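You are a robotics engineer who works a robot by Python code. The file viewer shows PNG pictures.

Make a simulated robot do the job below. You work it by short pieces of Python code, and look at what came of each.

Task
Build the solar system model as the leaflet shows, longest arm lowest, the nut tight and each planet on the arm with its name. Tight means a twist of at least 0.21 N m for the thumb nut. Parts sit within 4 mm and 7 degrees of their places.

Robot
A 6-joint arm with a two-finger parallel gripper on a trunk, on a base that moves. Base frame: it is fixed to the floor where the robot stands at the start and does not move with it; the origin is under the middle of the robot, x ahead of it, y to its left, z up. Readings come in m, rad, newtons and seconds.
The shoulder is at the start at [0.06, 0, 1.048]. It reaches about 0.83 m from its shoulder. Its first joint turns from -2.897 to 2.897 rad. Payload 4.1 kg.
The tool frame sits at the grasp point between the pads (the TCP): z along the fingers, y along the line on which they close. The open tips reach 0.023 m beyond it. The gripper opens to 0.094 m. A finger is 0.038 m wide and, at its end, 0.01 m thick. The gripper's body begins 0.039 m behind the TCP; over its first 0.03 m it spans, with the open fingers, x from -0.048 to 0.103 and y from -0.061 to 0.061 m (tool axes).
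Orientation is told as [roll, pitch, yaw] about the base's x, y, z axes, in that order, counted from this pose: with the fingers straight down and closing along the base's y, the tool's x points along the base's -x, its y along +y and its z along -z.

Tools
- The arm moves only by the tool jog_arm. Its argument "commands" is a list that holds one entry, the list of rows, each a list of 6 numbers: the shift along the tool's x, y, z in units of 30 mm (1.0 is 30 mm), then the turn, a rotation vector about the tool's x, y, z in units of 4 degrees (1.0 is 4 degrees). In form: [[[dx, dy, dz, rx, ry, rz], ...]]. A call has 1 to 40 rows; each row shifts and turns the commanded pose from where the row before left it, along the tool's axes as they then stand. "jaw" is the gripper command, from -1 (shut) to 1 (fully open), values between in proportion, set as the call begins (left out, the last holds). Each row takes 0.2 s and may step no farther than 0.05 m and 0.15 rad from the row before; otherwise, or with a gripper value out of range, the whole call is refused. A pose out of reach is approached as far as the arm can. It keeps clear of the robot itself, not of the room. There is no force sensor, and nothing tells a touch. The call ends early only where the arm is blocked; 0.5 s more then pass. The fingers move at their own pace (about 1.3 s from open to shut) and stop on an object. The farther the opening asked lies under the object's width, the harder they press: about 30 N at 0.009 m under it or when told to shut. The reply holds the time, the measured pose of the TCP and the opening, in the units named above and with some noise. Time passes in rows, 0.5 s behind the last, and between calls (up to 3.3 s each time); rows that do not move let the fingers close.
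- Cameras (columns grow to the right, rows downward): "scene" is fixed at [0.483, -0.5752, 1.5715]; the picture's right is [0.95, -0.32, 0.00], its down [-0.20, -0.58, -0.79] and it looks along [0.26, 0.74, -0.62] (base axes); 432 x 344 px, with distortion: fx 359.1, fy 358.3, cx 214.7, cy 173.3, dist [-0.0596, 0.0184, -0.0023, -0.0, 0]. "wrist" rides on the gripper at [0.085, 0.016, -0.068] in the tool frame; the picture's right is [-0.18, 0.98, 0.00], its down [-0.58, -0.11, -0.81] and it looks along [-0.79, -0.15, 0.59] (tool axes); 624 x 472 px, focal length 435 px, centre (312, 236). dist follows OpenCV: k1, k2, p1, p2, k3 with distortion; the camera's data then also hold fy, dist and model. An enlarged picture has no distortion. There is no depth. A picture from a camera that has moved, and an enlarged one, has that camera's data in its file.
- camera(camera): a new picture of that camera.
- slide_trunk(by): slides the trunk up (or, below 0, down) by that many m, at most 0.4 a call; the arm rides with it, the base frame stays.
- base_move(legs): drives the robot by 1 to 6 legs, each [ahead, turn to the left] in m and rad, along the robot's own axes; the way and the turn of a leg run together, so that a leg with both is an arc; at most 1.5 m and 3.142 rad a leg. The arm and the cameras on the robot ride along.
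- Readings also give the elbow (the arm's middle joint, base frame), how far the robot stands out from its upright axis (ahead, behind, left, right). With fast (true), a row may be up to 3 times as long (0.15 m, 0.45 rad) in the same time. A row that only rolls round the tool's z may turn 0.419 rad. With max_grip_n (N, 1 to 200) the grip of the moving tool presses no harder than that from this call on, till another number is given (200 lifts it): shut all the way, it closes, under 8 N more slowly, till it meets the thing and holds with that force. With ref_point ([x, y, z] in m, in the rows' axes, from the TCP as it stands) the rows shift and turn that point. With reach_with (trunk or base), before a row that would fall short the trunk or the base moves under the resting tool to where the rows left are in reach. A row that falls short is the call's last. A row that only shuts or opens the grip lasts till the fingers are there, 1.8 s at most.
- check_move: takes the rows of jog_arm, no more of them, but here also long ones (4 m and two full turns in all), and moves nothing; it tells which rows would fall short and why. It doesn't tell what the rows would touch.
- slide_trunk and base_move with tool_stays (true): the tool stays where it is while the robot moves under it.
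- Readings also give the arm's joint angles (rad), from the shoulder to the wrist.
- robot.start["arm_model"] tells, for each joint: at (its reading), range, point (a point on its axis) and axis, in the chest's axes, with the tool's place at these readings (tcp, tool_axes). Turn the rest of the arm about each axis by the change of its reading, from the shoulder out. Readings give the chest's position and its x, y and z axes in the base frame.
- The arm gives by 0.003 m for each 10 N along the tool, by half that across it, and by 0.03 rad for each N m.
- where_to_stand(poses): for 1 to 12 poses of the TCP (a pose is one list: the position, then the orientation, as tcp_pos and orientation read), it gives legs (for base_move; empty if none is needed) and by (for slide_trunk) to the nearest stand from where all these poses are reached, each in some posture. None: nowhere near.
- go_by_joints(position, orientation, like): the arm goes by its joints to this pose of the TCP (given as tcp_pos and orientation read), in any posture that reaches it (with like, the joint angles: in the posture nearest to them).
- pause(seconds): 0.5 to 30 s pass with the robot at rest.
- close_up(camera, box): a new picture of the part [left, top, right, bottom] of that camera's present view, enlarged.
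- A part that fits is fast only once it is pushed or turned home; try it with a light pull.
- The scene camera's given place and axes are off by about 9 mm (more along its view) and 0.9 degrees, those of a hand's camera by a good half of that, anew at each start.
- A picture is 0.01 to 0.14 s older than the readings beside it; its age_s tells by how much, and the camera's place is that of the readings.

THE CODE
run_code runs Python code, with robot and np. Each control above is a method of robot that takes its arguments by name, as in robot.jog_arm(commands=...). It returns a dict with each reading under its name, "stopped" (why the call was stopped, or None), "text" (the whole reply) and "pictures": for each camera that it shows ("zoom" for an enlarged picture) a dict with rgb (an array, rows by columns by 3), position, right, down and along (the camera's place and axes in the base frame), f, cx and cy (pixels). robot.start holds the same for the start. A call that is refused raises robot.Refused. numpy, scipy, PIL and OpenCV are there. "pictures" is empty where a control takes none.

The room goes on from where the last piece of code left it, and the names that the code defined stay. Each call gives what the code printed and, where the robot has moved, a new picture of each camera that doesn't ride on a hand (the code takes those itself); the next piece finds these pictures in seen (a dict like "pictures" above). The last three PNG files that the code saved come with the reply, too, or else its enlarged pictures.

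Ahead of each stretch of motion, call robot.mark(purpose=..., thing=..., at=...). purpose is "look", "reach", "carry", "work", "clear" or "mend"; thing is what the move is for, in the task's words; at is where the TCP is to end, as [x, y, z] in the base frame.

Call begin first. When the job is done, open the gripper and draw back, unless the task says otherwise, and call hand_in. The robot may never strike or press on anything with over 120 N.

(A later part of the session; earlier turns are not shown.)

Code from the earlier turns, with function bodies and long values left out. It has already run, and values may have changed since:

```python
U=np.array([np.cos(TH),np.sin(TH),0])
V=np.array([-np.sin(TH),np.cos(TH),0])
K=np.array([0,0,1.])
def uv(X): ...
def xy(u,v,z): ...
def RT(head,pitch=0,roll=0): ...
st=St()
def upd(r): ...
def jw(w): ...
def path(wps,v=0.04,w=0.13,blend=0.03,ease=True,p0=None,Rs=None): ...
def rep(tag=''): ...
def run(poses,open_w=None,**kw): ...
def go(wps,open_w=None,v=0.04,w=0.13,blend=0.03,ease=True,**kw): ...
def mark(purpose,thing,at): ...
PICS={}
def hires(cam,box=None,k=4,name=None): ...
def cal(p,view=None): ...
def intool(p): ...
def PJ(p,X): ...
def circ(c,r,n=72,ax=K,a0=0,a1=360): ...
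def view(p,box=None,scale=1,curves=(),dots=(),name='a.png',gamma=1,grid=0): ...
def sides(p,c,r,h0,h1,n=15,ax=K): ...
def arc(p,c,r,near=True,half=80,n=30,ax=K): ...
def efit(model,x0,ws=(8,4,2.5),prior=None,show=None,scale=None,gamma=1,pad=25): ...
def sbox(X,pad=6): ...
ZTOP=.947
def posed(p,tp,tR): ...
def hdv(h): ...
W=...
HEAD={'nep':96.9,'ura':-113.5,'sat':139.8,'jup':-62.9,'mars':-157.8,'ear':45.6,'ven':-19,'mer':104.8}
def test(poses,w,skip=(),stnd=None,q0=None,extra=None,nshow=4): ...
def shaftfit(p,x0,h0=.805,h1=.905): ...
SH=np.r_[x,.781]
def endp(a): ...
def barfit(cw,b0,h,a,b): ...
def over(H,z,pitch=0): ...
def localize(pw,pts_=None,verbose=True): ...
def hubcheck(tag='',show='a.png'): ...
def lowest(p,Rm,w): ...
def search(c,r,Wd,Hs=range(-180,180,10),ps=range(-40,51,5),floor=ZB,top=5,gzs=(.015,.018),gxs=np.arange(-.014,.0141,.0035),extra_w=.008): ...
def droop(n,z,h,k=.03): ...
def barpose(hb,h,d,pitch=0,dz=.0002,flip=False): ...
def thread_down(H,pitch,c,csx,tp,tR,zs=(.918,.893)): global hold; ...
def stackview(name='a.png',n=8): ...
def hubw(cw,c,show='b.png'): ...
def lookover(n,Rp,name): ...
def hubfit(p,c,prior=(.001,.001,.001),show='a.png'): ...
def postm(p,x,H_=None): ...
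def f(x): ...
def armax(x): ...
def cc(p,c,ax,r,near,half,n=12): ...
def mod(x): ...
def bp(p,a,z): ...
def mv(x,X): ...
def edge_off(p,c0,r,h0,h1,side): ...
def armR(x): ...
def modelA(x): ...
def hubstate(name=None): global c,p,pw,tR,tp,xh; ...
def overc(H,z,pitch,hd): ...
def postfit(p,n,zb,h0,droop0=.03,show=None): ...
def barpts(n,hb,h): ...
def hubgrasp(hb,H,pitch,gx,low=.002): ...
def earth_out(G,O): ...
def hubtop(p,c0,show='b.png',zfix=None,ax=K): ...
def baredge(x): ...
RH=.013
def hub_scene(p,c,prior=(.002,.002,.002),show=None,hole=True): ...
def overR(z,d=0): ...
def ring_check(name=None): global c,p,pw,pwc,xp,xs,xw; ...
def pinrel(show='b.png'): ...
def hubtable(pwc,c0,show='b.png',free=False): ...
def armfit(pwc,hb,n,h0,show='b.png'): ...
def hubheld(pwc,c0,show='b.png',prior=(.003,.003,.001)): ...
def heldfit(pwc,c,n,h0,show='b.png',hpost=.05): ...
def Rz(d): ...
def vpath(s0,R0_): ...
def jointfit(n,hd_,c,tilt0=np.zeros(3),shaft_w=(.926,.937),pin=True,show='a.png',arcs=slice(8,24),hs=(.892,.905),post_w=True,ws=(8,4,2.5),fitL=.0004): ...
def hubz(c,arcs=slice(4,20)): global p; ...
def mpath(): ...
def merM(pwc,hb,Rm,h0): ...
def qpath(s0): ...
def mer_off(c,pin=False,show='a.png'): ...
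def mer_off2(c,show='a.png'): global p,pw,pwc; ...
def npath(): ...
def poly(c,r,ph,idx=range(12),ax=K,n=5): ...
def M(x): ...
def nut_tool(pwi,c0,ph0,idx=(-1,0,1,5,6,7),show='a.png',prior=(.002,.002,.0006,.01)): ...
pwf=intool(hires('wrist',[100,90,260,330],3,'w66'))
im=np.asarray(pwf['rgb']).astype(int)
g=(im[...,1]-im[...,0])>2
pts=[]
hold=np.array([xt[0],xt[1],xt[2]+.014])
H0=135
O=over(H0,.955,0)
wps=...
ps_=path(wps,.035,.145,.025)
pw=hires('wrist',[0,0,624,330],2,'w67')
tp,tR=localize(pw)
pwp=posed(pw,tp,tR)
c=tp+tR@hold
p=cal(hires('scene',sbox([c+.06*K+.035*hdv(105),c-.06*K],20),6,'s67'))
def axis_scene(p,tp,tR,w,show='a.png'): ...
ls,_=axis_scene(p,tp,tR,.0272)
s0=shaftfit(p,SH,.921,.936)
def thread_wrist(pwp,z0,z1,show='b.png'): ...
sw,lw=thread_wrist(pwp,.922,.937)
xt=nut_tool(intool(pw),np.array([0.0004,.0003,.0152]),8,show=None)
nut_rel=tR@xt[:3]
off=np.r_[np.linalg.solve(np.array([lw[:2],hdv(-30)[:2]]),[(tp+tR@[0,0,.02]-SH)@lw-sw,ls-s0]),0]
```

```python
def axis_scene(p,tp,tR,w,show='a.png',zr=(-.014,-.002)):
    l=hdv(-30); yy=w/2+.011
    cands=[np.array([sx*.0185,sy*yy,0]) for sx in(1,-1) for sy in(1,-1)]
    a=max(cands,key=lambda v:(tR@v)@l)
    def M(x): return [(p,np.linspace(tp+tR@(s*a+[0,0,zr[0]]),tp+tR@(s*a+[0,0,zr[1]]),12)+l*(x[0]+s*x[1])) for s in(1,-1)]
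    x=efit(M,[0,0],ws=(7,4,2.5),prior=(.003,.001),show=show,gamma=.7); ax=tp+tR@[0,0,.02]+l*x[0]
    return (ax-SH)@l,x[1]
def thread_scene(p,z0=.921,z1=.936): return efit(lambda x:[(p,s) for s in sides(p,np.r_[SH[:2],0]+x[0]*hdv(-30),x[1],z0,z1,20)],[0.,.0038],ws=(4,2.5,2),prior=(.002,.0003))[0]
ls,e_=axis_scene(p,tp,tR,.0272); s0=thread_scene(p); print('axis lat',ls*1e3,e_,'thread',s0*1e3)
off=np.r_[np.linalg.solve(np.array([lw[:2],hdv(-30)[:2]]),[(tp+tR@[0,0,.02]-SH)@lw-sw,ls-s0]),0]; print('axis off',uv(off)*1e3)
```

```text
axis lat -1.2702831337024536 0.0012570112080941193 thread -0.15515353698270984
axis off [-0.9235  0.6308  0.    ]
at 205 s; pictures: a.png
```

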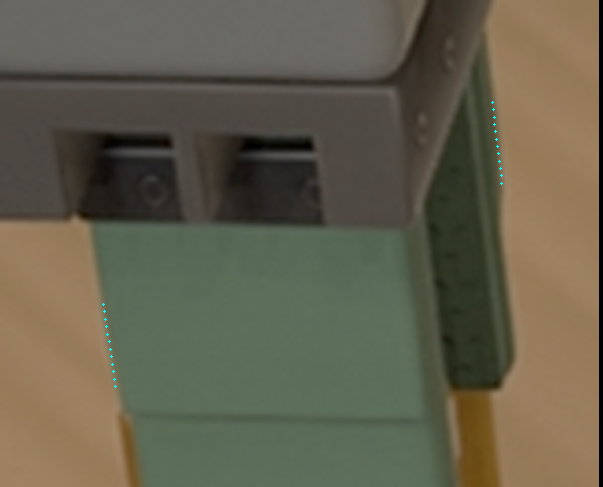

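```python
AXO=st.cp-off; AXO[2]=0; zc=st.cp[2]-tp[2]   # commanded xy of the true axis; commanded minus measured height
print(zc)
def nutpose(zb,H): return np.r_[AXO[:2],zb+.0292+zc],RT(H)
go([nutpose(.95,H0),nutpose(.942,H0)],v=.006,blend=.001)
def nutcheck(name=None,H=None):
    global pw,p,pwp,tp,tR
    pw=hires('wrist',[220,20,400,240],4,name); tp,tR=st.cp-zc*K+(np.r_[SH[:2],0]-AXO),st.cR; pwp=posed(pw,tp,tR)
    p=cal(hires('scene',sbox([tp+.03*K,tp-.07*K],22),6))
    view(pwp,scale=1.2,curves=[circ(np.r_[SH[:2],ZTOP],.002,12),circ(np.r_[SH[:2],.917],RH,24)],gamma=.8,name='c.png')
nutcheck('w68')
ls,e_=axis_scene(p,tp,tR,.0272); sw,lw=thread_wrist(pwp,.919,.926)
off=np.r_[np.linalg.solve(np.array([lw[:2],hdv(-30)[:2]]),[-sw,ls-s0]),0]; print('axis off',uv(off)*1e3)
```

```text
-0.0008986942169878498
 t 205.9 uv [0.6958 0.1168 0.9718] err mm [-2.3 -1.4  1.5] mrad [-1.7 -1.5  0.9] open 0.0272 q [ 0.403  0.255  0.     1.948 -0.002  0.937 -2.299] stop None
axis off [-0.2005  0.7708  0.    ]
at 206 s; pictures: scene, c.png, a.png, b.png
```

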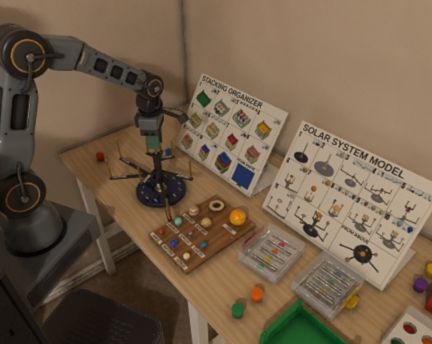

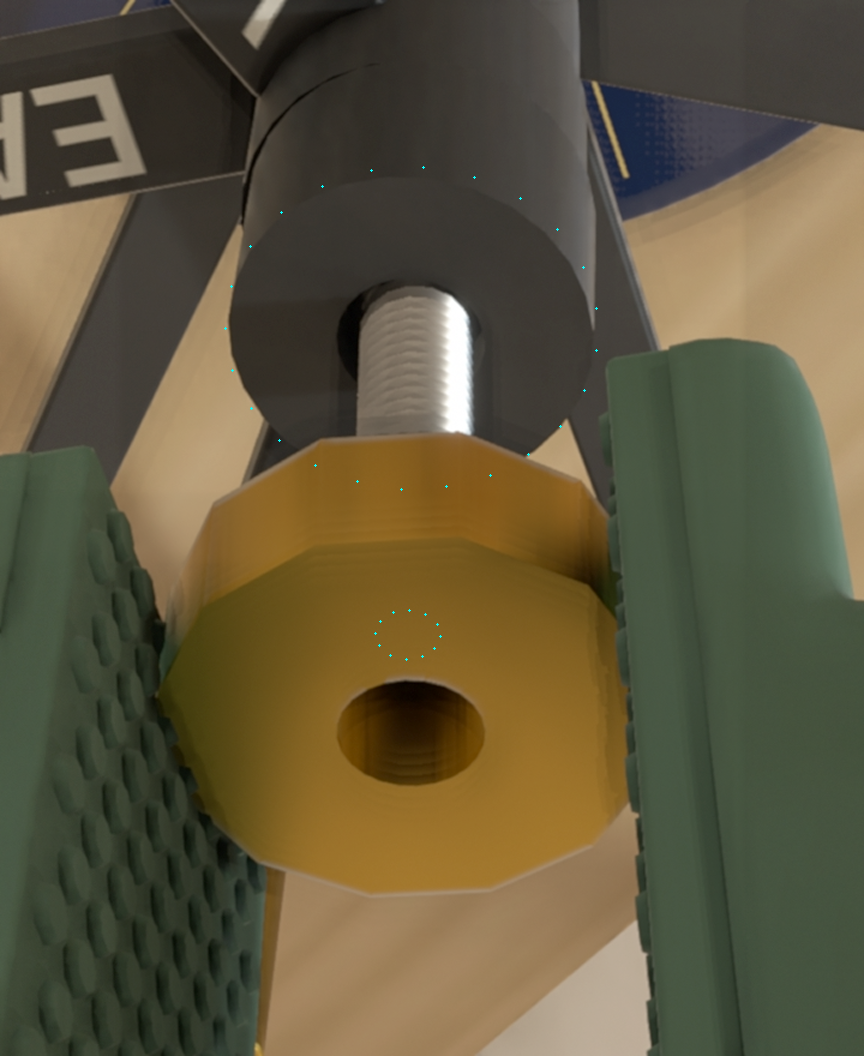

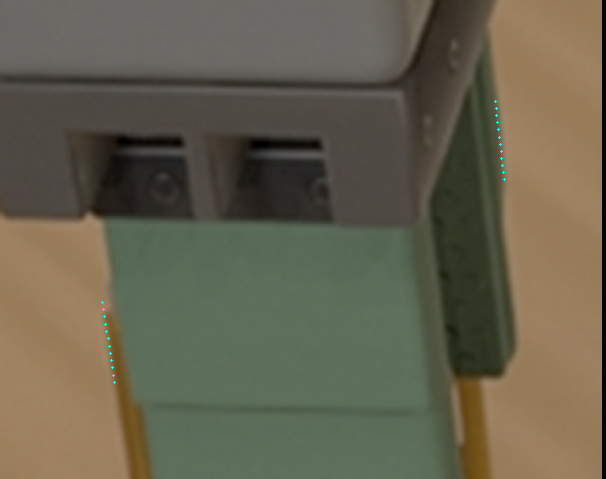

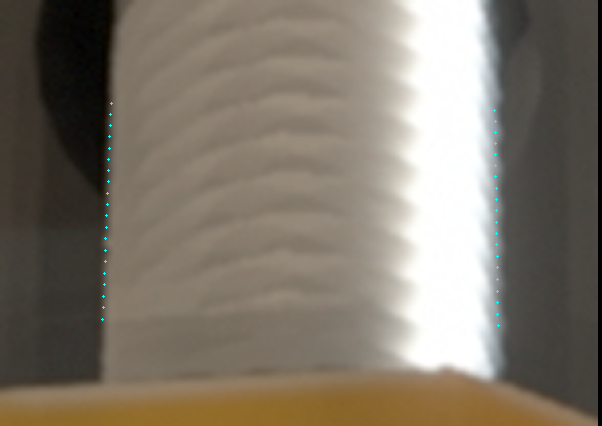

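```python
def axis_scene1(p,tp,tR,w,e=.00126,s=1,zr=(-.014,-.002)):
    l=hdv(-30); yy=w/2+.011
    a=max([np.array([sx*.0185,sy*yy,0]) for sx in(1,-1) for sy in(1,-1)],key=lambda v:(tR@v)@l)
    x=efit(lambda x:[(p,np.linspace(tp+tR@(s*a+[0,0,zr[0]]),tp+tR@(s*a+[0,0,zr[1]]),12)+l*(x[0]+s*e))],[0],ws=(5,3,2.5),prior=(.003,)); return (tp+tR@[0,0,.02]+l*x[0]-SH)@l
ls=axis_scene1(p,tp,tR,.0272); print(ls*1e3, 'left by upper part',axis_scene1(p,tp,tR,.0272,s=-1,zr=(-.026,-.017))*1e3)
print(sw*1e3, 'nut y', .0003)
off=np.r_[np.linalg.solve(np.array([lw[:2],hdv(-30)[:2]]),[-sw+.00025,ls-s0]),0]; print('axis off',uv(off)*1e3)
```

```text
0.029429078872046873 left by upper part 0.041030798204309715
0.24732090557215766 nut y 0.0003
axis off [ 0.1107 -0.1775  0.    ]
at 206 s; pictures: none, as the robot has not moved
```

```python
def hubtop_z(pwp,z0=.9165,show=None):
    "apparent height of Mercury's hub top in the posed wrist picture"
    best=None
    for dz in(0,.002,.004,-.002):
        z=efit(lambda x:[(pwp,arc(pwp,np.r_[SH[:2],x[0]],RH,True,110,40)),(pwp,arc(pwp,np.r_[SH[:2],x[0]],.0051,True,90,16))],[z0+dz],ws=(12,6,3))[0]
        sc=sum(e[2].sum() for e in efit.E)/(1+efit.med)
        if best is None or sc>best[0]: best=(sc,z)
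    return best[1]
zr0=hubtop_z(pwp); print(zr0)
AXO=AXO-off*.7
mark('work','thumb nut',nutpose(.937,H0)[0])
go([nutpose(.937,H0)],v=.0025,blend=0)
nutcheck('w69'); z1=hubtop_z(pwp); print(z1,'held up by',(zr0-z1)*1e3)
```

```text
0.9185039757526297
 t 206.9 uv [0.6962 0.1166 0.967 ] err mm [-1.8 -1.7  1.7] mrad [-3.5 -0.7  0.8] open 0.0272 q [ 0.401  0.264  0.     1.955 -0.003  0.923 -2.299] stop None
0.9190034720735231 held up by -0.4994963208934111
at 207 s; pictures: scene, c.png
```

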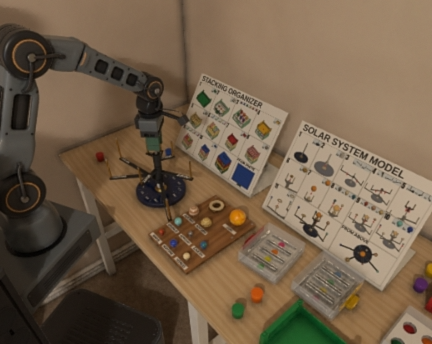

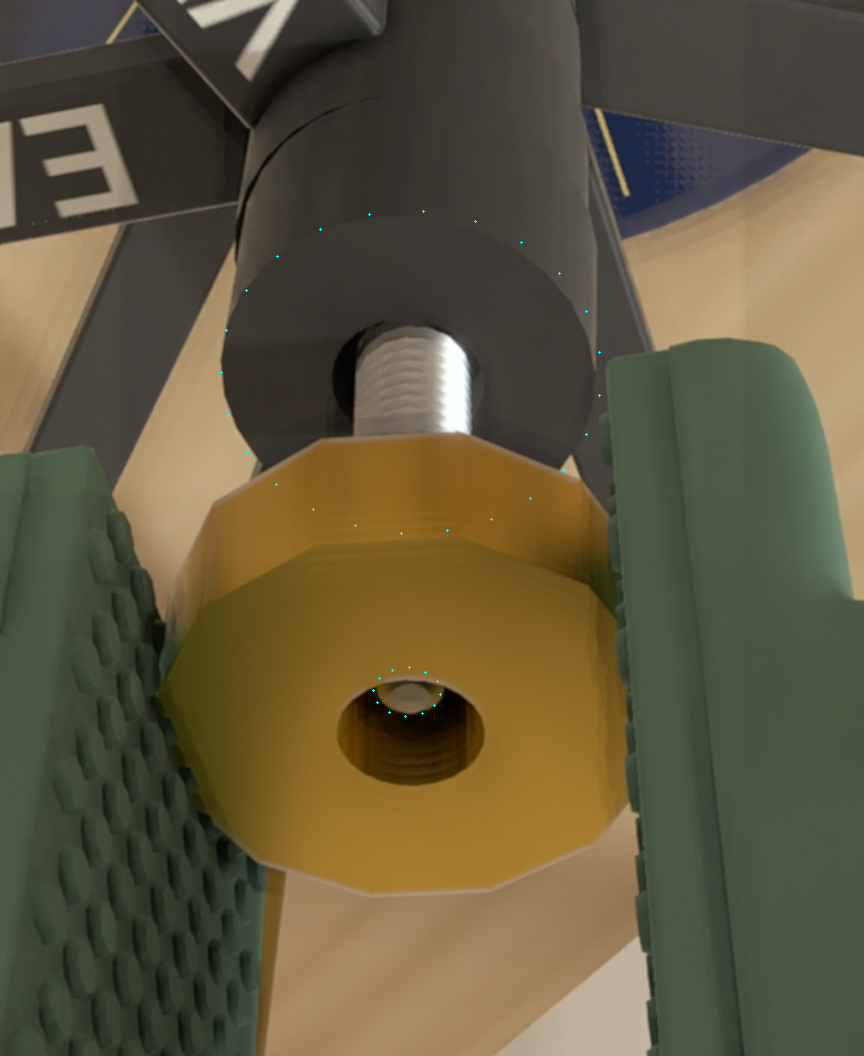

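```python
def pin_z(pwp,z0,show='b.png'):
    x=efit(lambda x:[(pwp,arc(pwp,np.r_[SH[:2],x[0]-.0006]+x[1]*pwp['right'],.002,False,80,16))],[z0,0],ws=(10,5,3),prior=(.003,.001),show=show,gamma=.7,pad=70); return x
print(pin_z(pwp,ZTOP,None))
go([nutpose(.9345,H0)],v=.0025,blend=0)
nutcheck('w70'); print(pin_z(pwp,ZTOP-.001))
```

```text
[0.9474 0.0002]
 t 207.6 uv [0.6958 0.1173 0.9657] err mm [-2.2 -1.   2.9] mrad [-0.9  0.4  0.9] open 0.0272 q [ 0.403  0.267  0.     1.953  0.     0.922 -2.302] stop None
[0.946  0.0003]
at 208 s; pictures: scene, c.png, b.png
```

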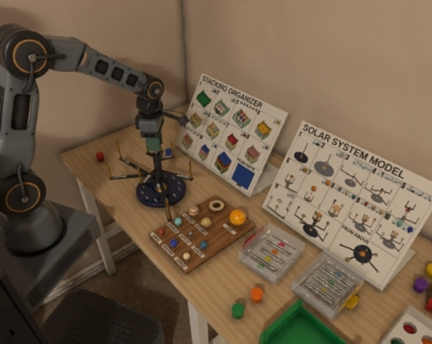

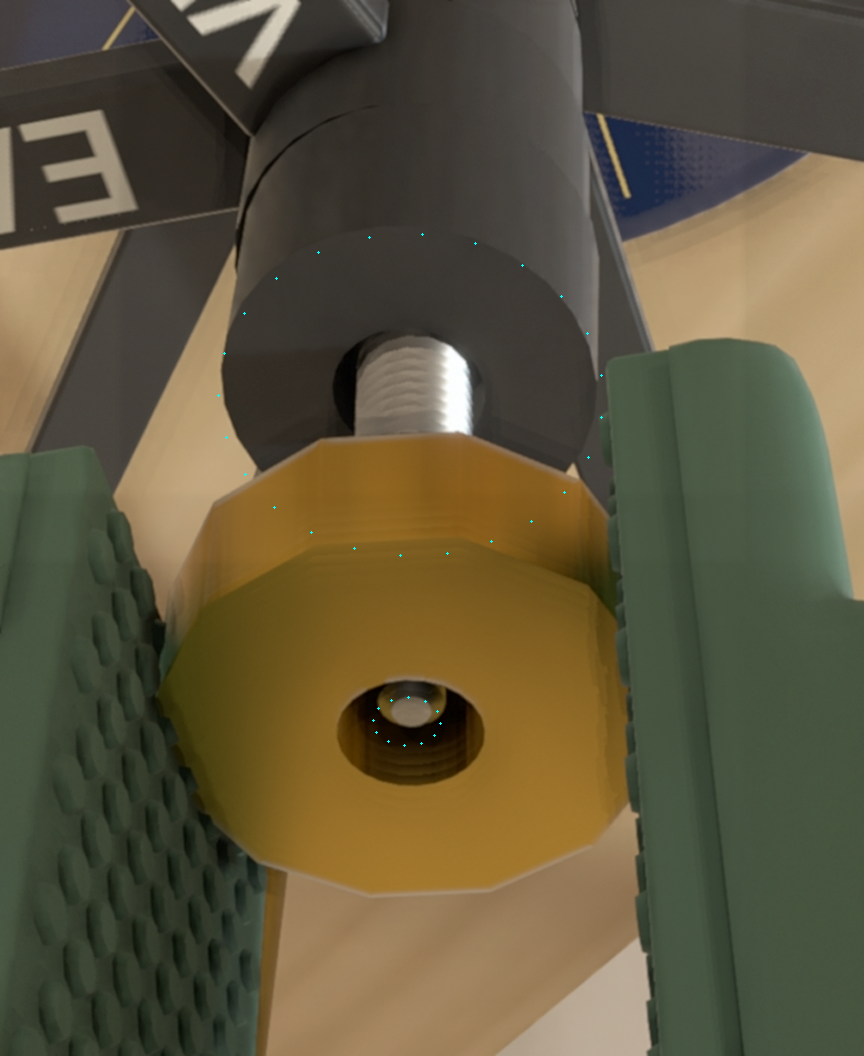

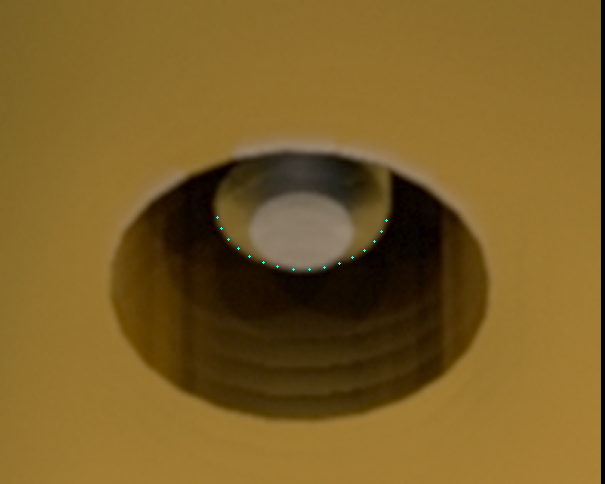

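```python
st.H=H0
def roll_rows(deg,step=23.5,lead=0,ease=True):
    "clockwise from above is positive"
    n=int(np.ceil(abs(deg)/step+(.9 if ease else 0))); w=np.ones(n)
    if ease and n>2: w[0]=.55; w[-1]=.55
    return [[0]*6]*lead+[[0,0,0,0,0,float(deg*k/w.sum()/4)] for k in w]
def roll(deg,open_w=None,pre=(),step=23.5,lead=0,quiet=False,ease=True,**kw):
    rows=[list(r_) for r_ in pre]+roll_rows(deg,step,lead,ease)
    if open_w is not None: kw['jaw']=jw(open_w)
    r=robot.jog_arm(commands=[rows],**kw); upd(r)
    for r_ in pre: st.cp=st.cp+st.cR@np.array(r_[:3])*.03
    st.H-=deg; st.cR=RT(st.H)
    if r['stopped']: print('STOPPED',r['text'])
    if not quiet: rep()
    return r
roll(300,step=18)
nutcheck('w71'); print(pin_z(pwp,ZTOP))
```

```text
t 211.6 uv [0.6968 0.1166 0.9651] err mm [-1.2 -1.8  2.3] mrad [-3.8  3.4  5.8] open 0.0272 q [ 0.403  0.269  0.     1.955 -0.002  0.92   2.934] stop None
[ 0.947  -0.0003]
at 212 s; pictures: scene, c.png, b.png
```

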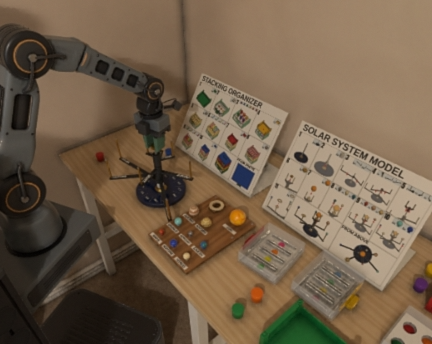

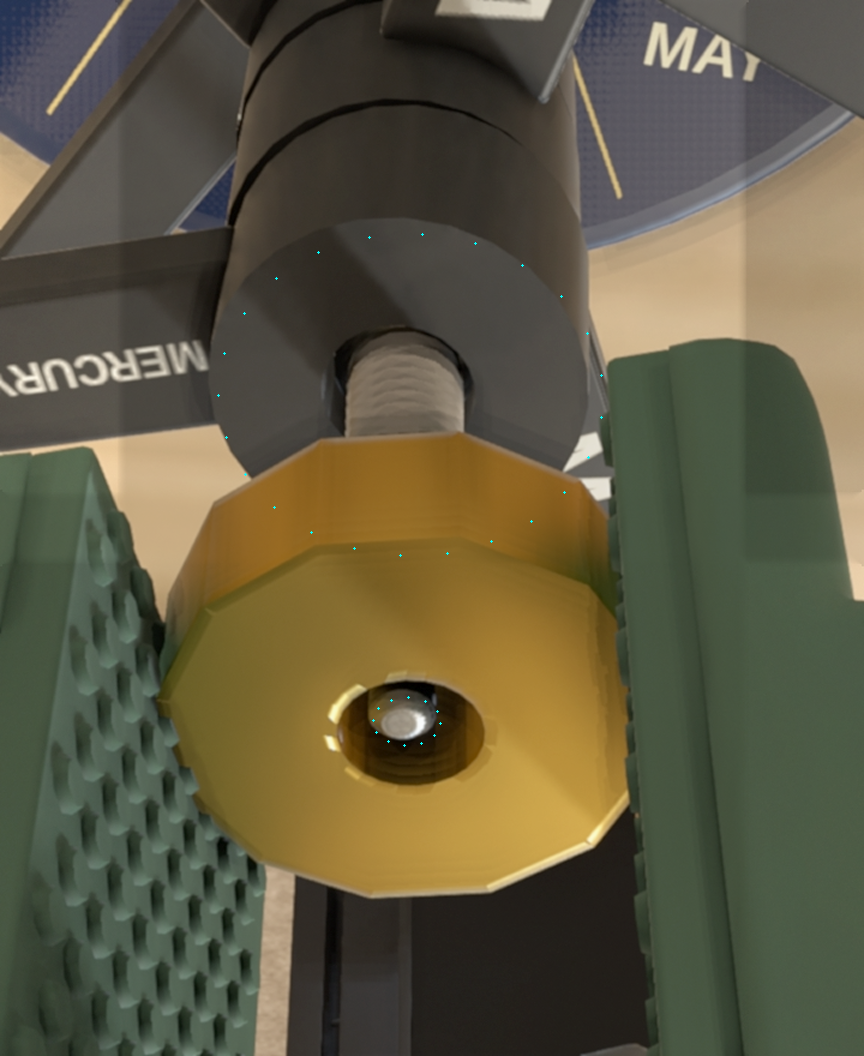

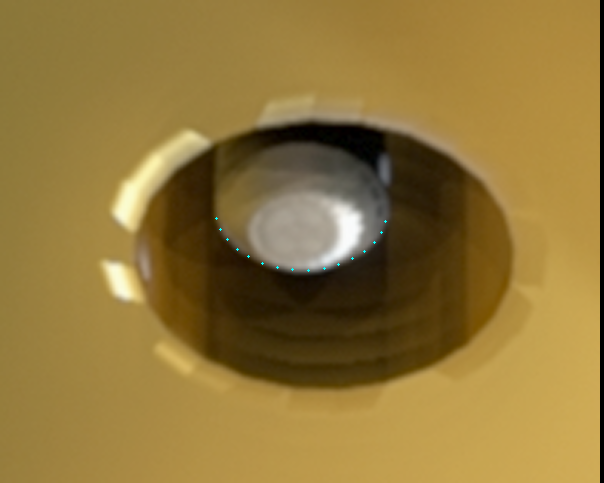

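```python
c=np.r_[SH[:2],.935]
p=cal(hires('scene',sbox([c+.05*K,c-.04*K],22),6)); q=PJ(p,c+.01*K)[0]
view(p,[q[0]-90,q[1]-80,q[0]+90,q[1]+90],5.5,gamma=.7,curves=[circ(c+.014*K,.015,24),arc(p,c+.004*K,.015,True,80,9)])
```

```text
at 212 s; pictures: a.png
```

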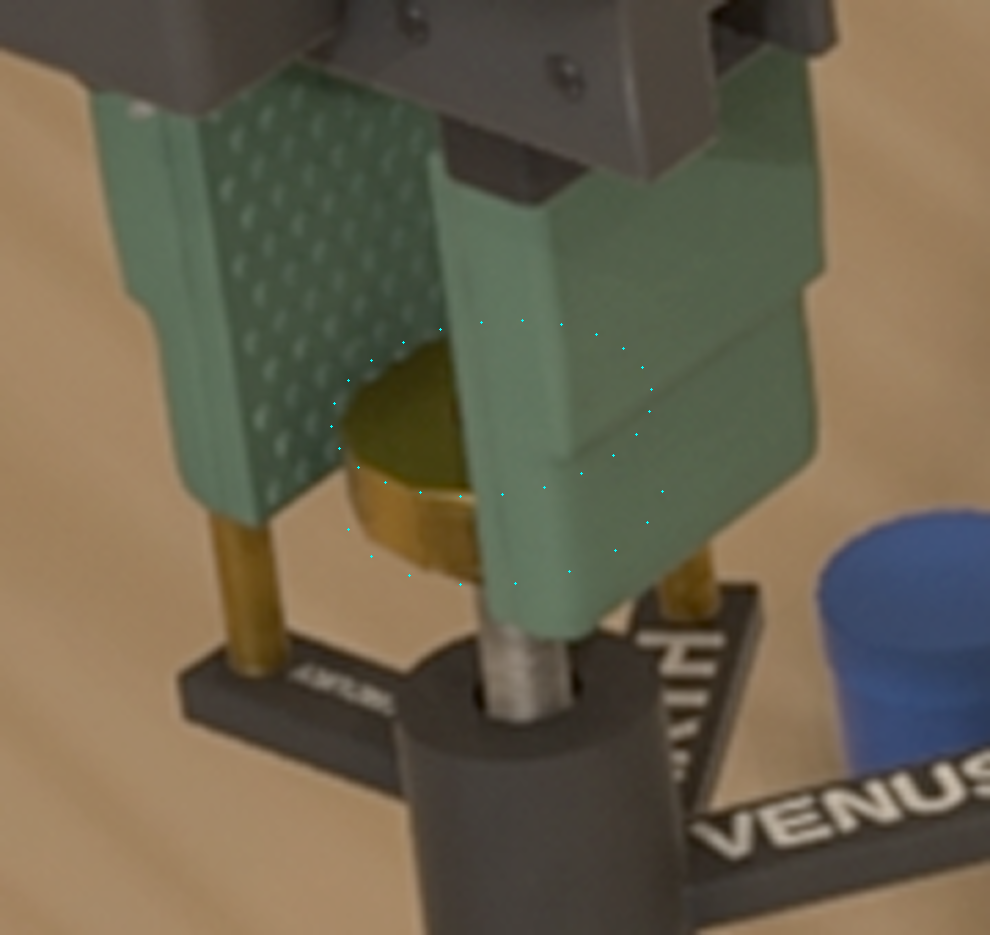

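```python
def zrow(dz): return [0,0,float(-dz/.03),0,0,0]   # dz>0 is up
def back_stroke(deg,drop,lift=None,open_w=.0335):
    "open, rise over the post, wind back, come down 'drop' lower than before"
    tips=st.cp[2]-zc-.023
    lift=max(0,.9635-tips) if lift is None else lift
    rows=[[0]*6]
    up=[zrow(lift*.45),zrow(lift*.55)] if lift else []
    dn=[zrow(-(lift+drop)*k) for k in(.5,.35,.15)] if lift else [zrow(-drop)]
    rows+=up+roll_rows(-deg)+dn
    r=robot.jog_arm(commands=[rows],jaw=jw(open_w)); upd(r); st.cp=st.cp-drop*K; st.H+=deg; st.cR=RT(st.H)
    if r['stopped']: print('STOPPED',r['text'])
    return r
back_stroke(330,-.0008); rep()
def look_nut(name=None):
    global pw,pwp,tp,tR
    pw=hires('wrist',[220,20,400,240],4,name); tp,tR=st.cp-zc*K+(np.r_[SH[:2],0]-AXO),st.cR; pwp=posed(pw,tp,tR)
    view(pwp,scale=1.1,curves=[circ(np.r_[SH[:2],ZTOP],.002,12),circ(np.r_[SH[:2],.917],RH,24)],gamma=.8,name='c.png')
look_nut('w72')
p=cal(hires('scene',sbox([np.r_[SH[:2],.89],np.r_[SH[:2],.97]+.04*hdv(105),np.r_[SH[:2],.96]+.06*hdv(-19)],10),6)); view(p,scale=2.5,gamma=.7)
```

```text
t 216.6 uv [0.6971 0.1171 0.9653] err mm [-0.9 -1.3  1.7] mrad [ 3.2 -1.6  3.4] open 0.0331 q [ 0.407  0.265  0.     1.958  0.002  0.916 -2.829] stop None
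at 217 s; pictures: scene, c.png, a.png
```

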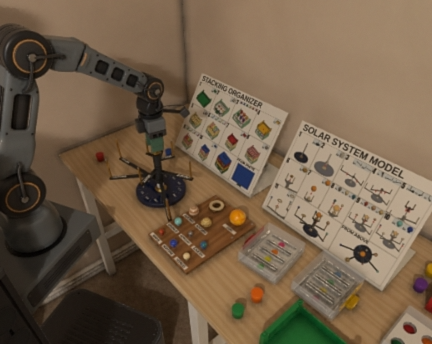

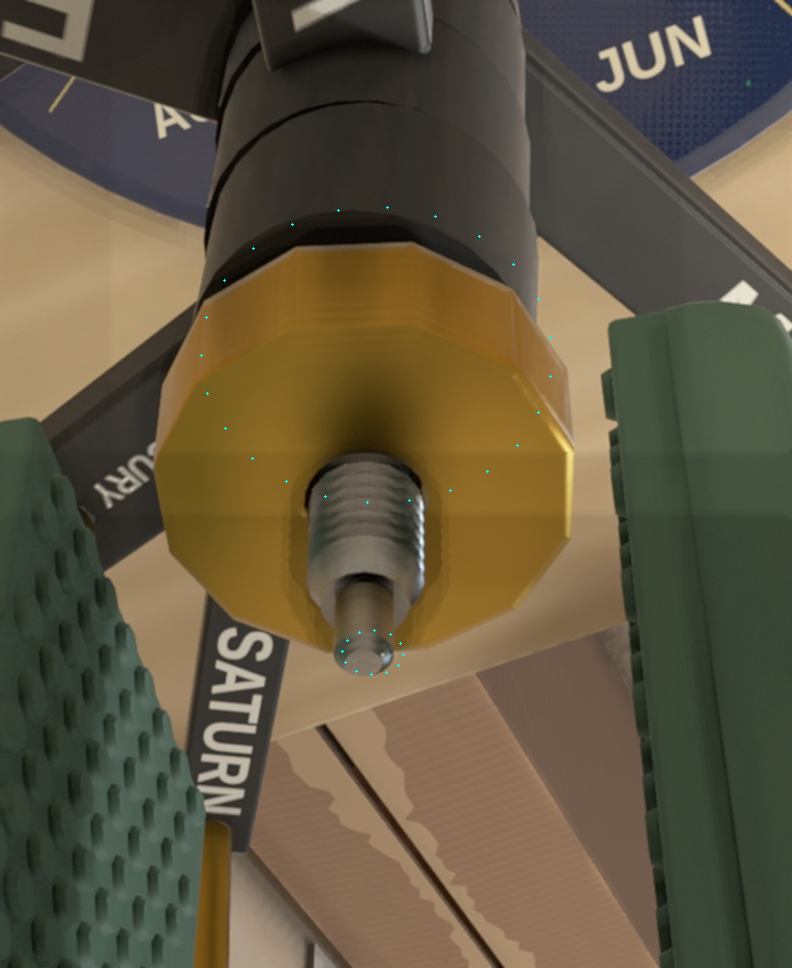

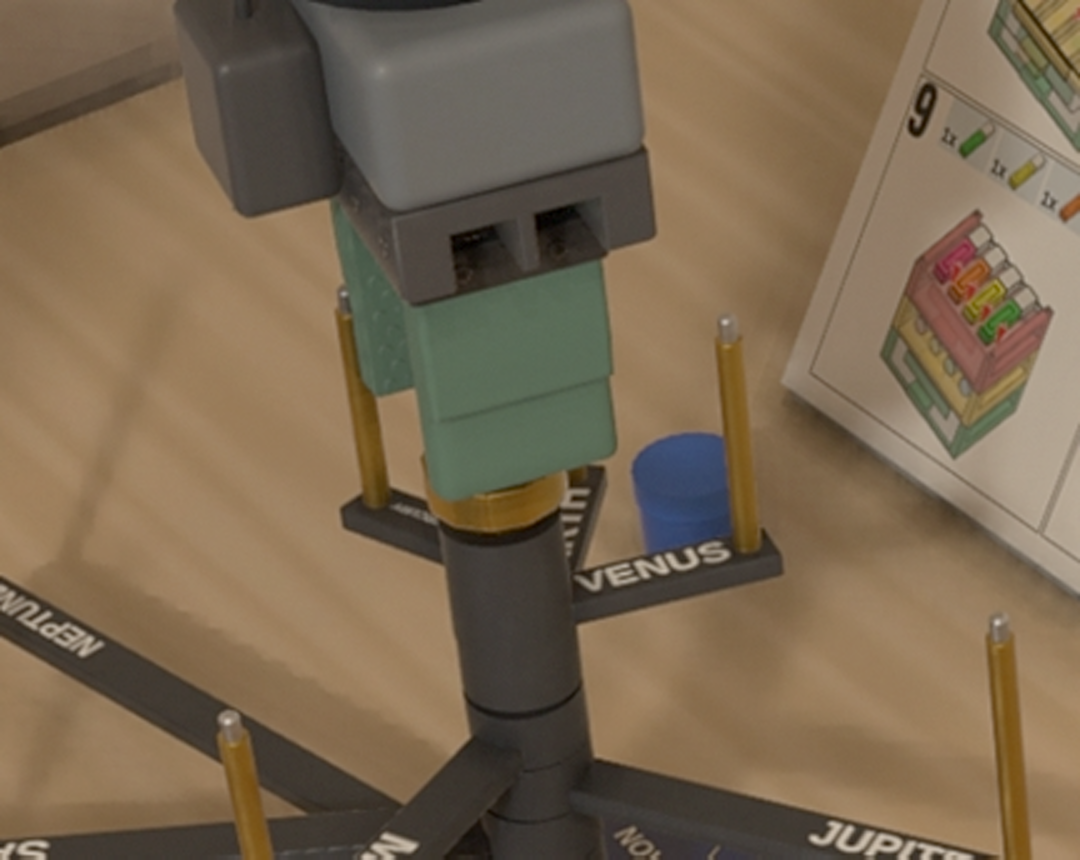

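```python
def nut_world(pwp,z0,ph0=None,show='b.png'):
    "nut's top from the wrist picture, relative to the pin"
    d=SH-pwp['position']; hv_=np.degrees(np.arctan2(*uv(d)[1::-1]))
    def M(x):
        c=np.r_[SH[:2],x[0]]+x[2]*pwp['right']; ph=x[1]*1e3; k0=int(round((hv_-ph0_)/30))
        return [(pwp,e_) for e_ in poly(c,.015,ph,[k0-3,k0-2,k0-1,k0+1,k0+2,k0+3])]+[(pwp,e_) for e_ in poly(c-.0095*K,.015,ph,[k0+5,k0+6,k0+7])]
    best=None
    for ph0_ in ([ph0] if ph0 is not None else (0,7.5,15,22.5)):
        x=efit(M,[z0,ph0_*1e-3,0],ws=(20,10,5,3),prior=(.003,.02,.001)); sc=sum(e[2].sum() for e in efit.E)/(1+efit.med)
        if best is None or sc>best[0]: best=(sc,x,ph0_)
    ph0_=best[2]; x=efit(M,best[1],ws=(3,),show=show,gamma=.8); return x
xw_=nut_world(pwp,.9305); pz=pin_z(pwp,ZTOP,None); print(xw_,pz,'nut top',xw_[0]+ZTOP-pz[0])
c=np.r_[SH[:2],.9165]; q=PJ(p,c)[0]
view(p,[q[0]-45,q[1]-40,q[0]+45,q[1]+100],7,gamma=.6,curves=[arc(p,c+.004*K,.015,True,80,9),arc(p,c,RH,True,80,9),arc(p,c-.014*K,RH,True,80,9),arc(p,c-.028*K,RH,True,80,9),arc(p,c-.042*K,RH,True,80,9)])
```

```text
[ 0.932   0.0366 -0.0006] [ 0.9477 -0.0006] nut top 0.9313400680025925
at 217 s; pictures: b.png, a.png
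```

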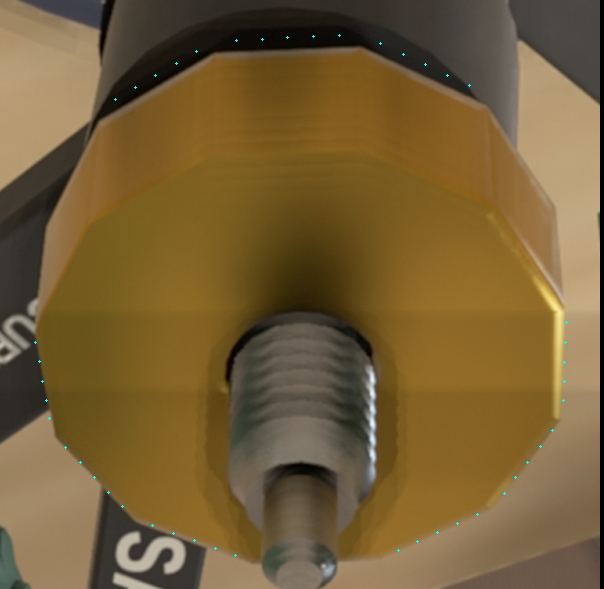

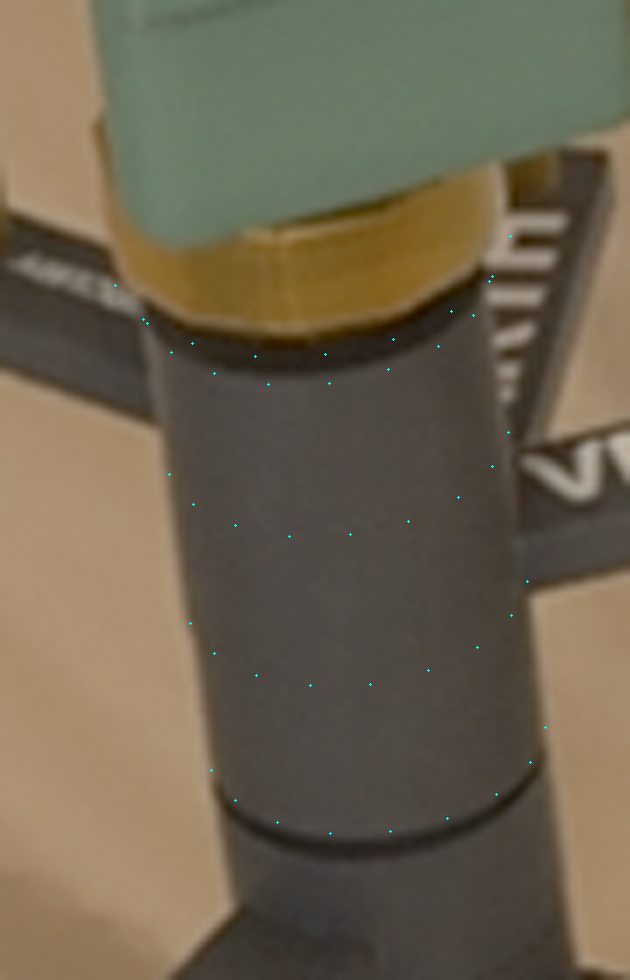

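```python
ls=axis_scene1(p,tp,tR,.0331); print('scene lat',(ls-s0)*1e3)
_,lw=thread_wrist(pwp,.935,.939,None)
off=np.r_[np.linalg.solve(np.array([lw[:2],hdv(-30)[:2]]),[.0006+.0003,ls-s0]),0]; print(uv(lw),'axis off',uv(off)*1e3)
AXO=AXO-off*.8
def tippose(zt,H): return np.r_[AXO[:2],zt+.023+zc],RT(H)
ps_=path([tippose(.938,151),tippose(.9235,150)],.008,.13,.002)
test([(a-zc*K+(np.r_[SH[:2],0]-AXO),b) for a,b in ps_],.0335,skip=('nut','shaft'))
mark('work','thumb nut',tippose(.9235,150)[0])
run(ps_); st.H=150
look_nut('w73'); pz=pin_z(pwp,ZTOP,None); print(pz)
p=cal(hires('scene',sbox([np.r_[SH[:2],.89],np.r_[SH[:2],.97]+.04*hdv(105),np.r_[SH[:2],.96]+.06*hdv(-19)],10),6)); view(p,scale=2.5,gamma=.7)
print('scene lat',(axis_scene1(p,tp,tR,.0331)-s0)*1e3)
```

```text
scene lat 0.735240077147886
[-0.4591 -0.8884  0.    ] axis off [ 0.2034 -1.1182  0.    ]
n 6 ikerr 0.0000 qend [ 0.4   0.3   0.    1.97  0.    0.87 -2.56] min|q6| 0.87 q4 1.95..1.97 maxstep 0.11 [(-3.5, 'mer', 'finger', 0), (22.1, 'ven', 'finger', 5), (35.7, 'ear', 'finger', 4), (50.3, 'mars', 'finger', 5)]
 t 218.2 uv [0.6965 0.1187 0.9467] err mm [-1.3 -0.5  1.1] mrad [ 2.6 -3.4  2.1] open 0.0331 q [ 0.403  0.3    0.     1.974  0.     0.866 -2.562] stop None
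[0.947  0.0007]
scene lat 0.6128865728965608
at 218 s; pictures: scene, c.png, a.png
```

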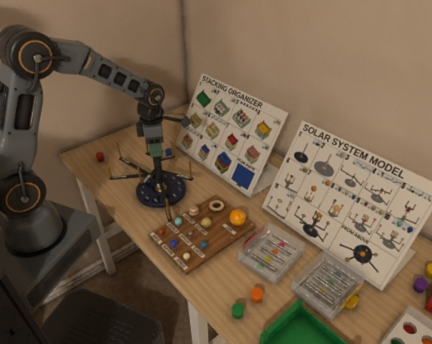

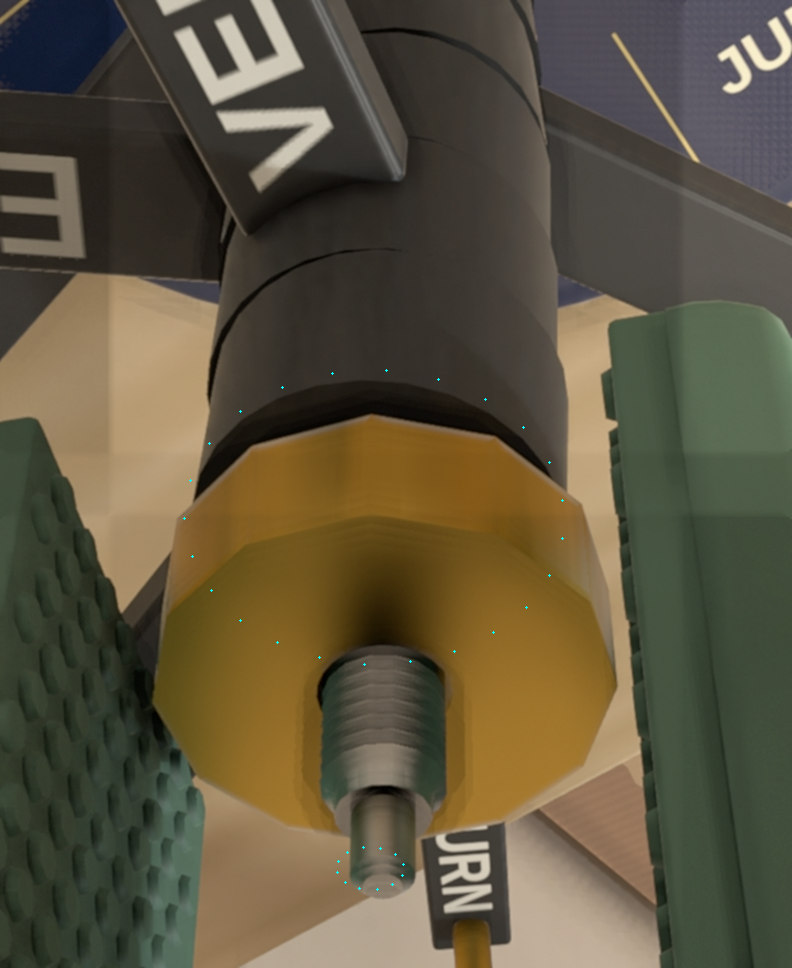

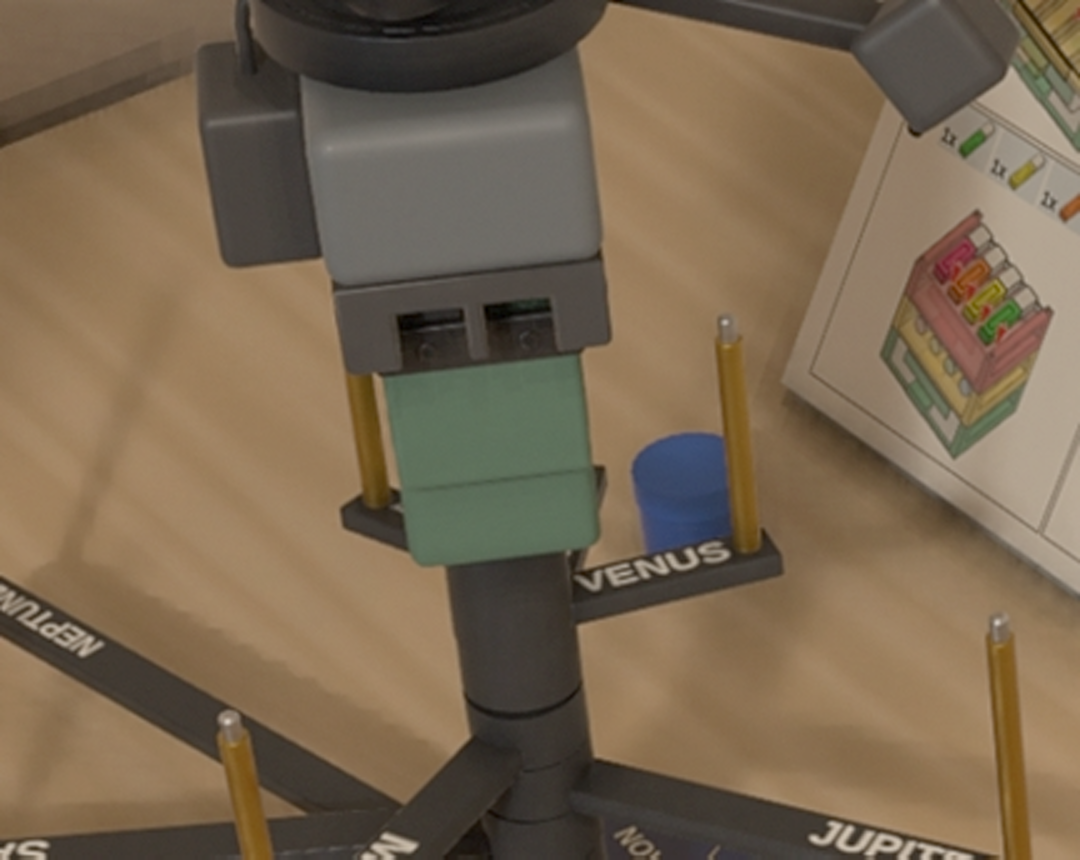

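```python
l=hdv(-30)
def M(x): return [(p,np.linspace(tp+tR@[s*.019,.026,-.016],tp+tR@[s*.019,.026,-.003],12)+l*(x[0]+s*x[1])) for s in(1,-1)]
x=efit(M,[0,0],ws=(4,2.5,2),prior=(.003,.001),show='a.png',gamma=.7); print(x*1e3,s0*1e3)
print(W['mer'][-1], postfit(cal(PICS['s66']),'mer',.9035,107)[:2])
```

```text
[-0.5158  1.8242] -0.15515353698270984
[0.5773 0.4021 0.957  0.003 ] (np.float64(106.9771576826742), np.float64(-0.00037313877004741176))
at 218 s; pictures: a.png
```

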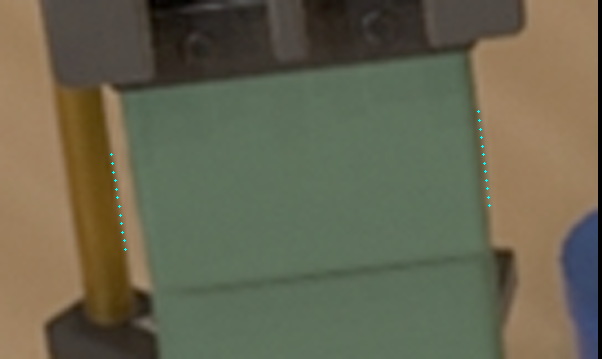

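```python
AXO=AXO-(.0006*U-.0001*V)
run([tippose(.9235,150)]*2,0.)
look_nut('w74'); xt=nut_tool(intool(pw),np.array([0,.0003,.0155]),15,idx=(-1,0,4,7),show=None,prior=(.0005,.001,.002,.01)); pz0=pin_z(pwp,ZTOP,None); print('nut in tool',xt*1e3,'pin',pz0)
roll(86,pre=[zrow(-.001),zrow(-.001)],step=18)
look_nut('w75'); xt=nut_tool(intool(pw),xt[:3],15,idx=(-1,0,4,7),show='b.png',prior=(.0005,.001,.002,.01)); pz=pin_z(pwp,ZTOP-.001,None); print('nut in tool',xt*1e3,'pin',pz)
p=cal(hires('scene',sbox([np.r_[SH[:2],.80],np.r_[SH[:2],.97]+.04*hdv(105),np.r_[SH[:2],.96]+.06*hdv(-19)],10),6)); view(p,scale=2.5,gamma=.7)
```

```text
t 219.2 uv [0.6943 0.1176 0.9468] err mm [-2.9 -1.7  1.2] mrad [ 0.6 -3.1  2.1] open 0.0271 q [ 0.401  0.295  0.     1.977 -0.002  0.867 -2.56 ] stop None
nut in tool [-0.9803 -0.0334 16.6464 23.3174] pin [0.9467 0.0006]
 t 221.2 uv [0.6965 0.1174 0.9467] err mm [-0.8 -2.   3.1] mrad [-4.1 -0.8  8. ] open 0.0271 q [ 0.4    0.298  0.     1.974 -0.003  0.867 -1.059] stop None
nut in tool [ 0.6063  0.336  15.1395 22.9183] pin [ 0.9453 -0.0006]
at 221 s; pictures: scene, c.png, b.png, a.png
```

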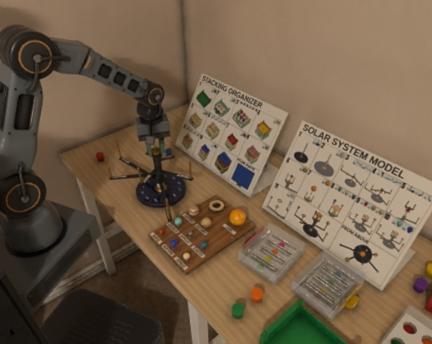

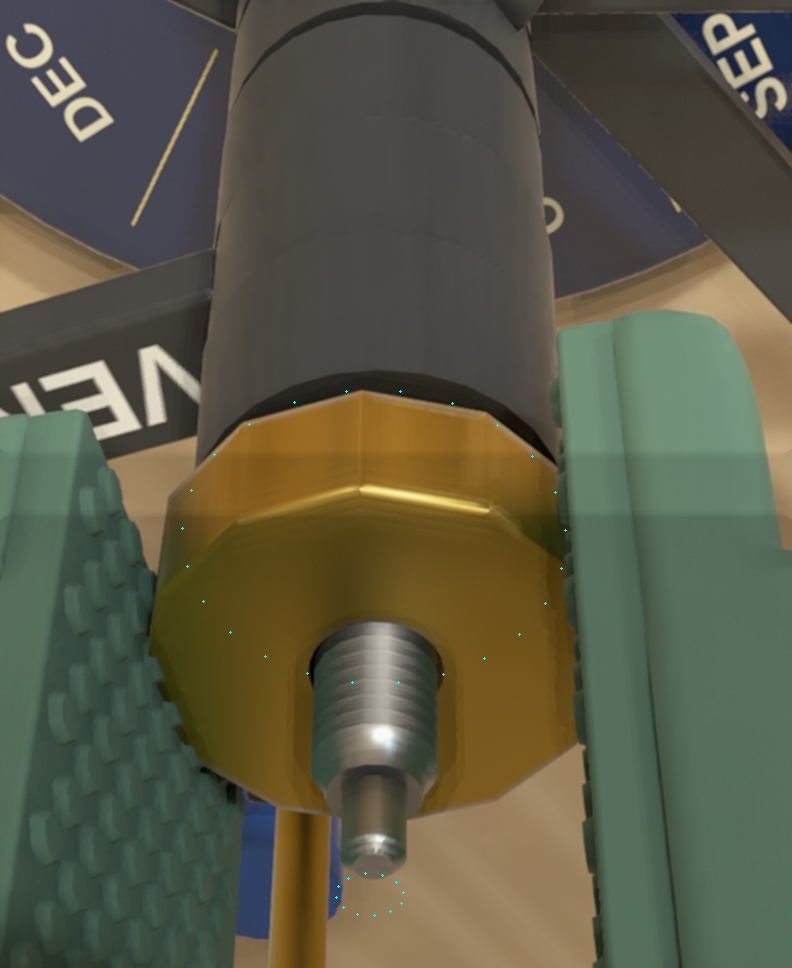

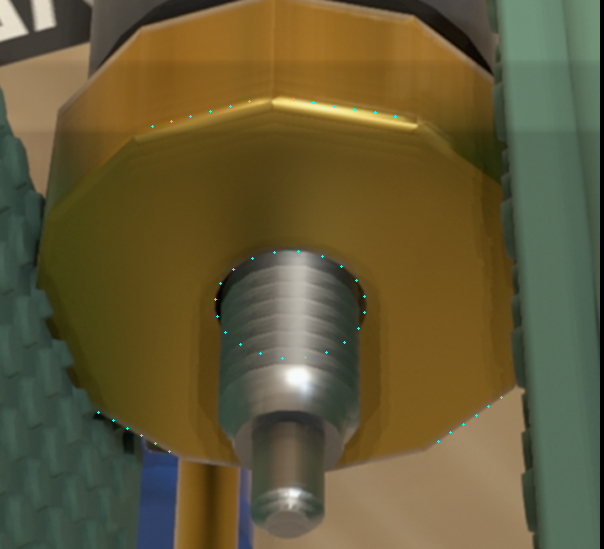

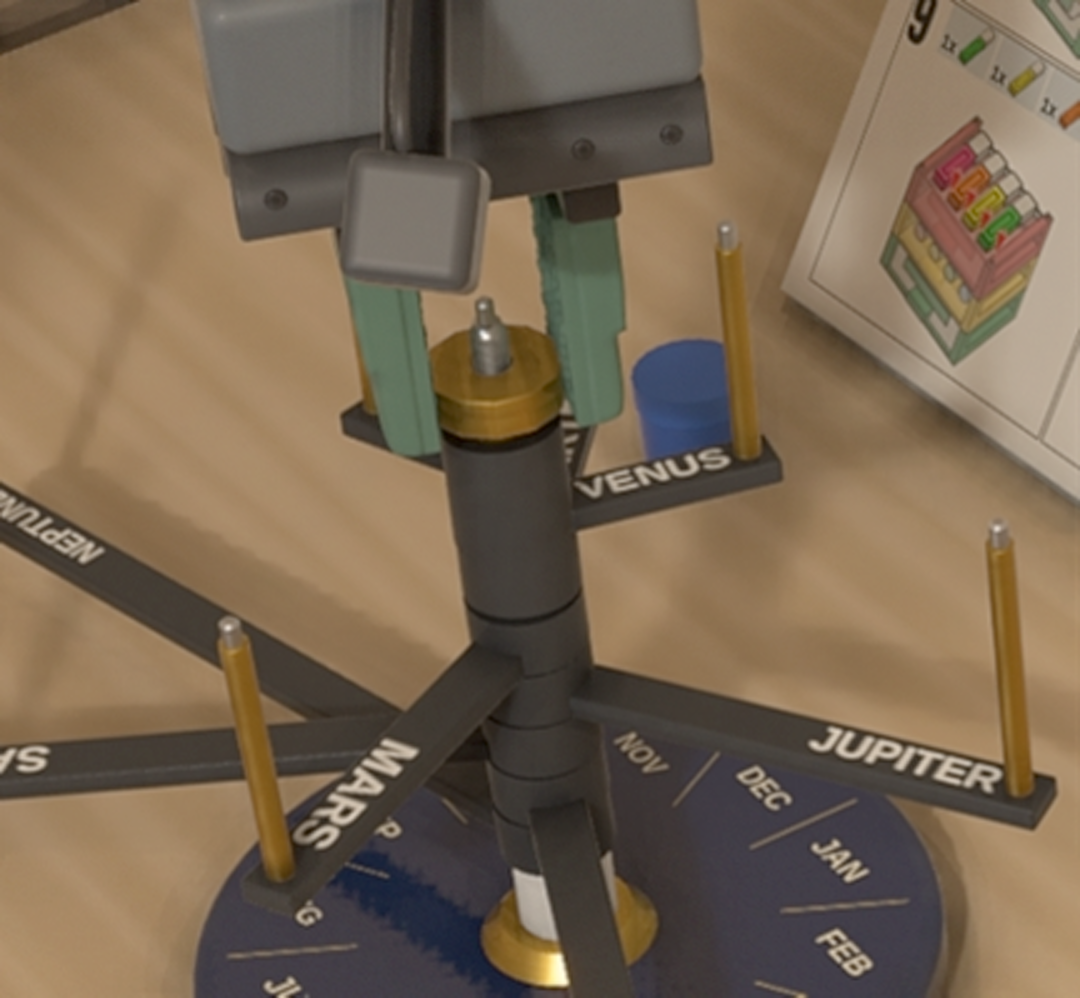

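```python
def nut_scene(z0,name=None,show='a.png'):
    global p
    p=cal(hires('scene',sbox([np.r_[SH[:2],.87],np.r_[SH[:2],.955]],22),6,name))
    def M(x):
        c=np.r_[SH[:2],x[0]]+x[1]*hdv(-30)
        return [(p,arc(p,c-.009*K,.01475,True,50,24)),(p,arc(p,c,.01475,False,55,30)[[0,1,2,3,4,5,6,7,22,23,24,25,26,27,28,29]][:8]),(p,arc(p,c,.01475,False,55,30)[22:]),(p,arc(p,c,.0043,True,70,10))]
    x=efit(M,[z0,0],ws=(4,2.5,2),prior=(.003,.0005))
    zh=efit(lambda y:[(p,arc(p,np.r_[SH[:2],y[0]],RH,True,45,20))],[min(.9173,x[0]-.0137)],ws=(2.5,2,1.5))[0]
    c=np.r_[SH[:2],x[0]]; q=PJ(p,c)[0]
    if show: view(p,[q[0]-55,q[1]-40,q[0]+55,q[1]+125],6,gamma=.6,curves=[m[1][::3] for m in M(x)]+[arc(p,np.r_[SH[:2],zh],RH,True,45,6)],name=show)
    return x[0],zh
print(nut_scene(.931,'s75'))
```

```text
(np.float64(0.9309881970458469), np.float64(0.917280257175443))
at 221 s; pictures: a.png
```

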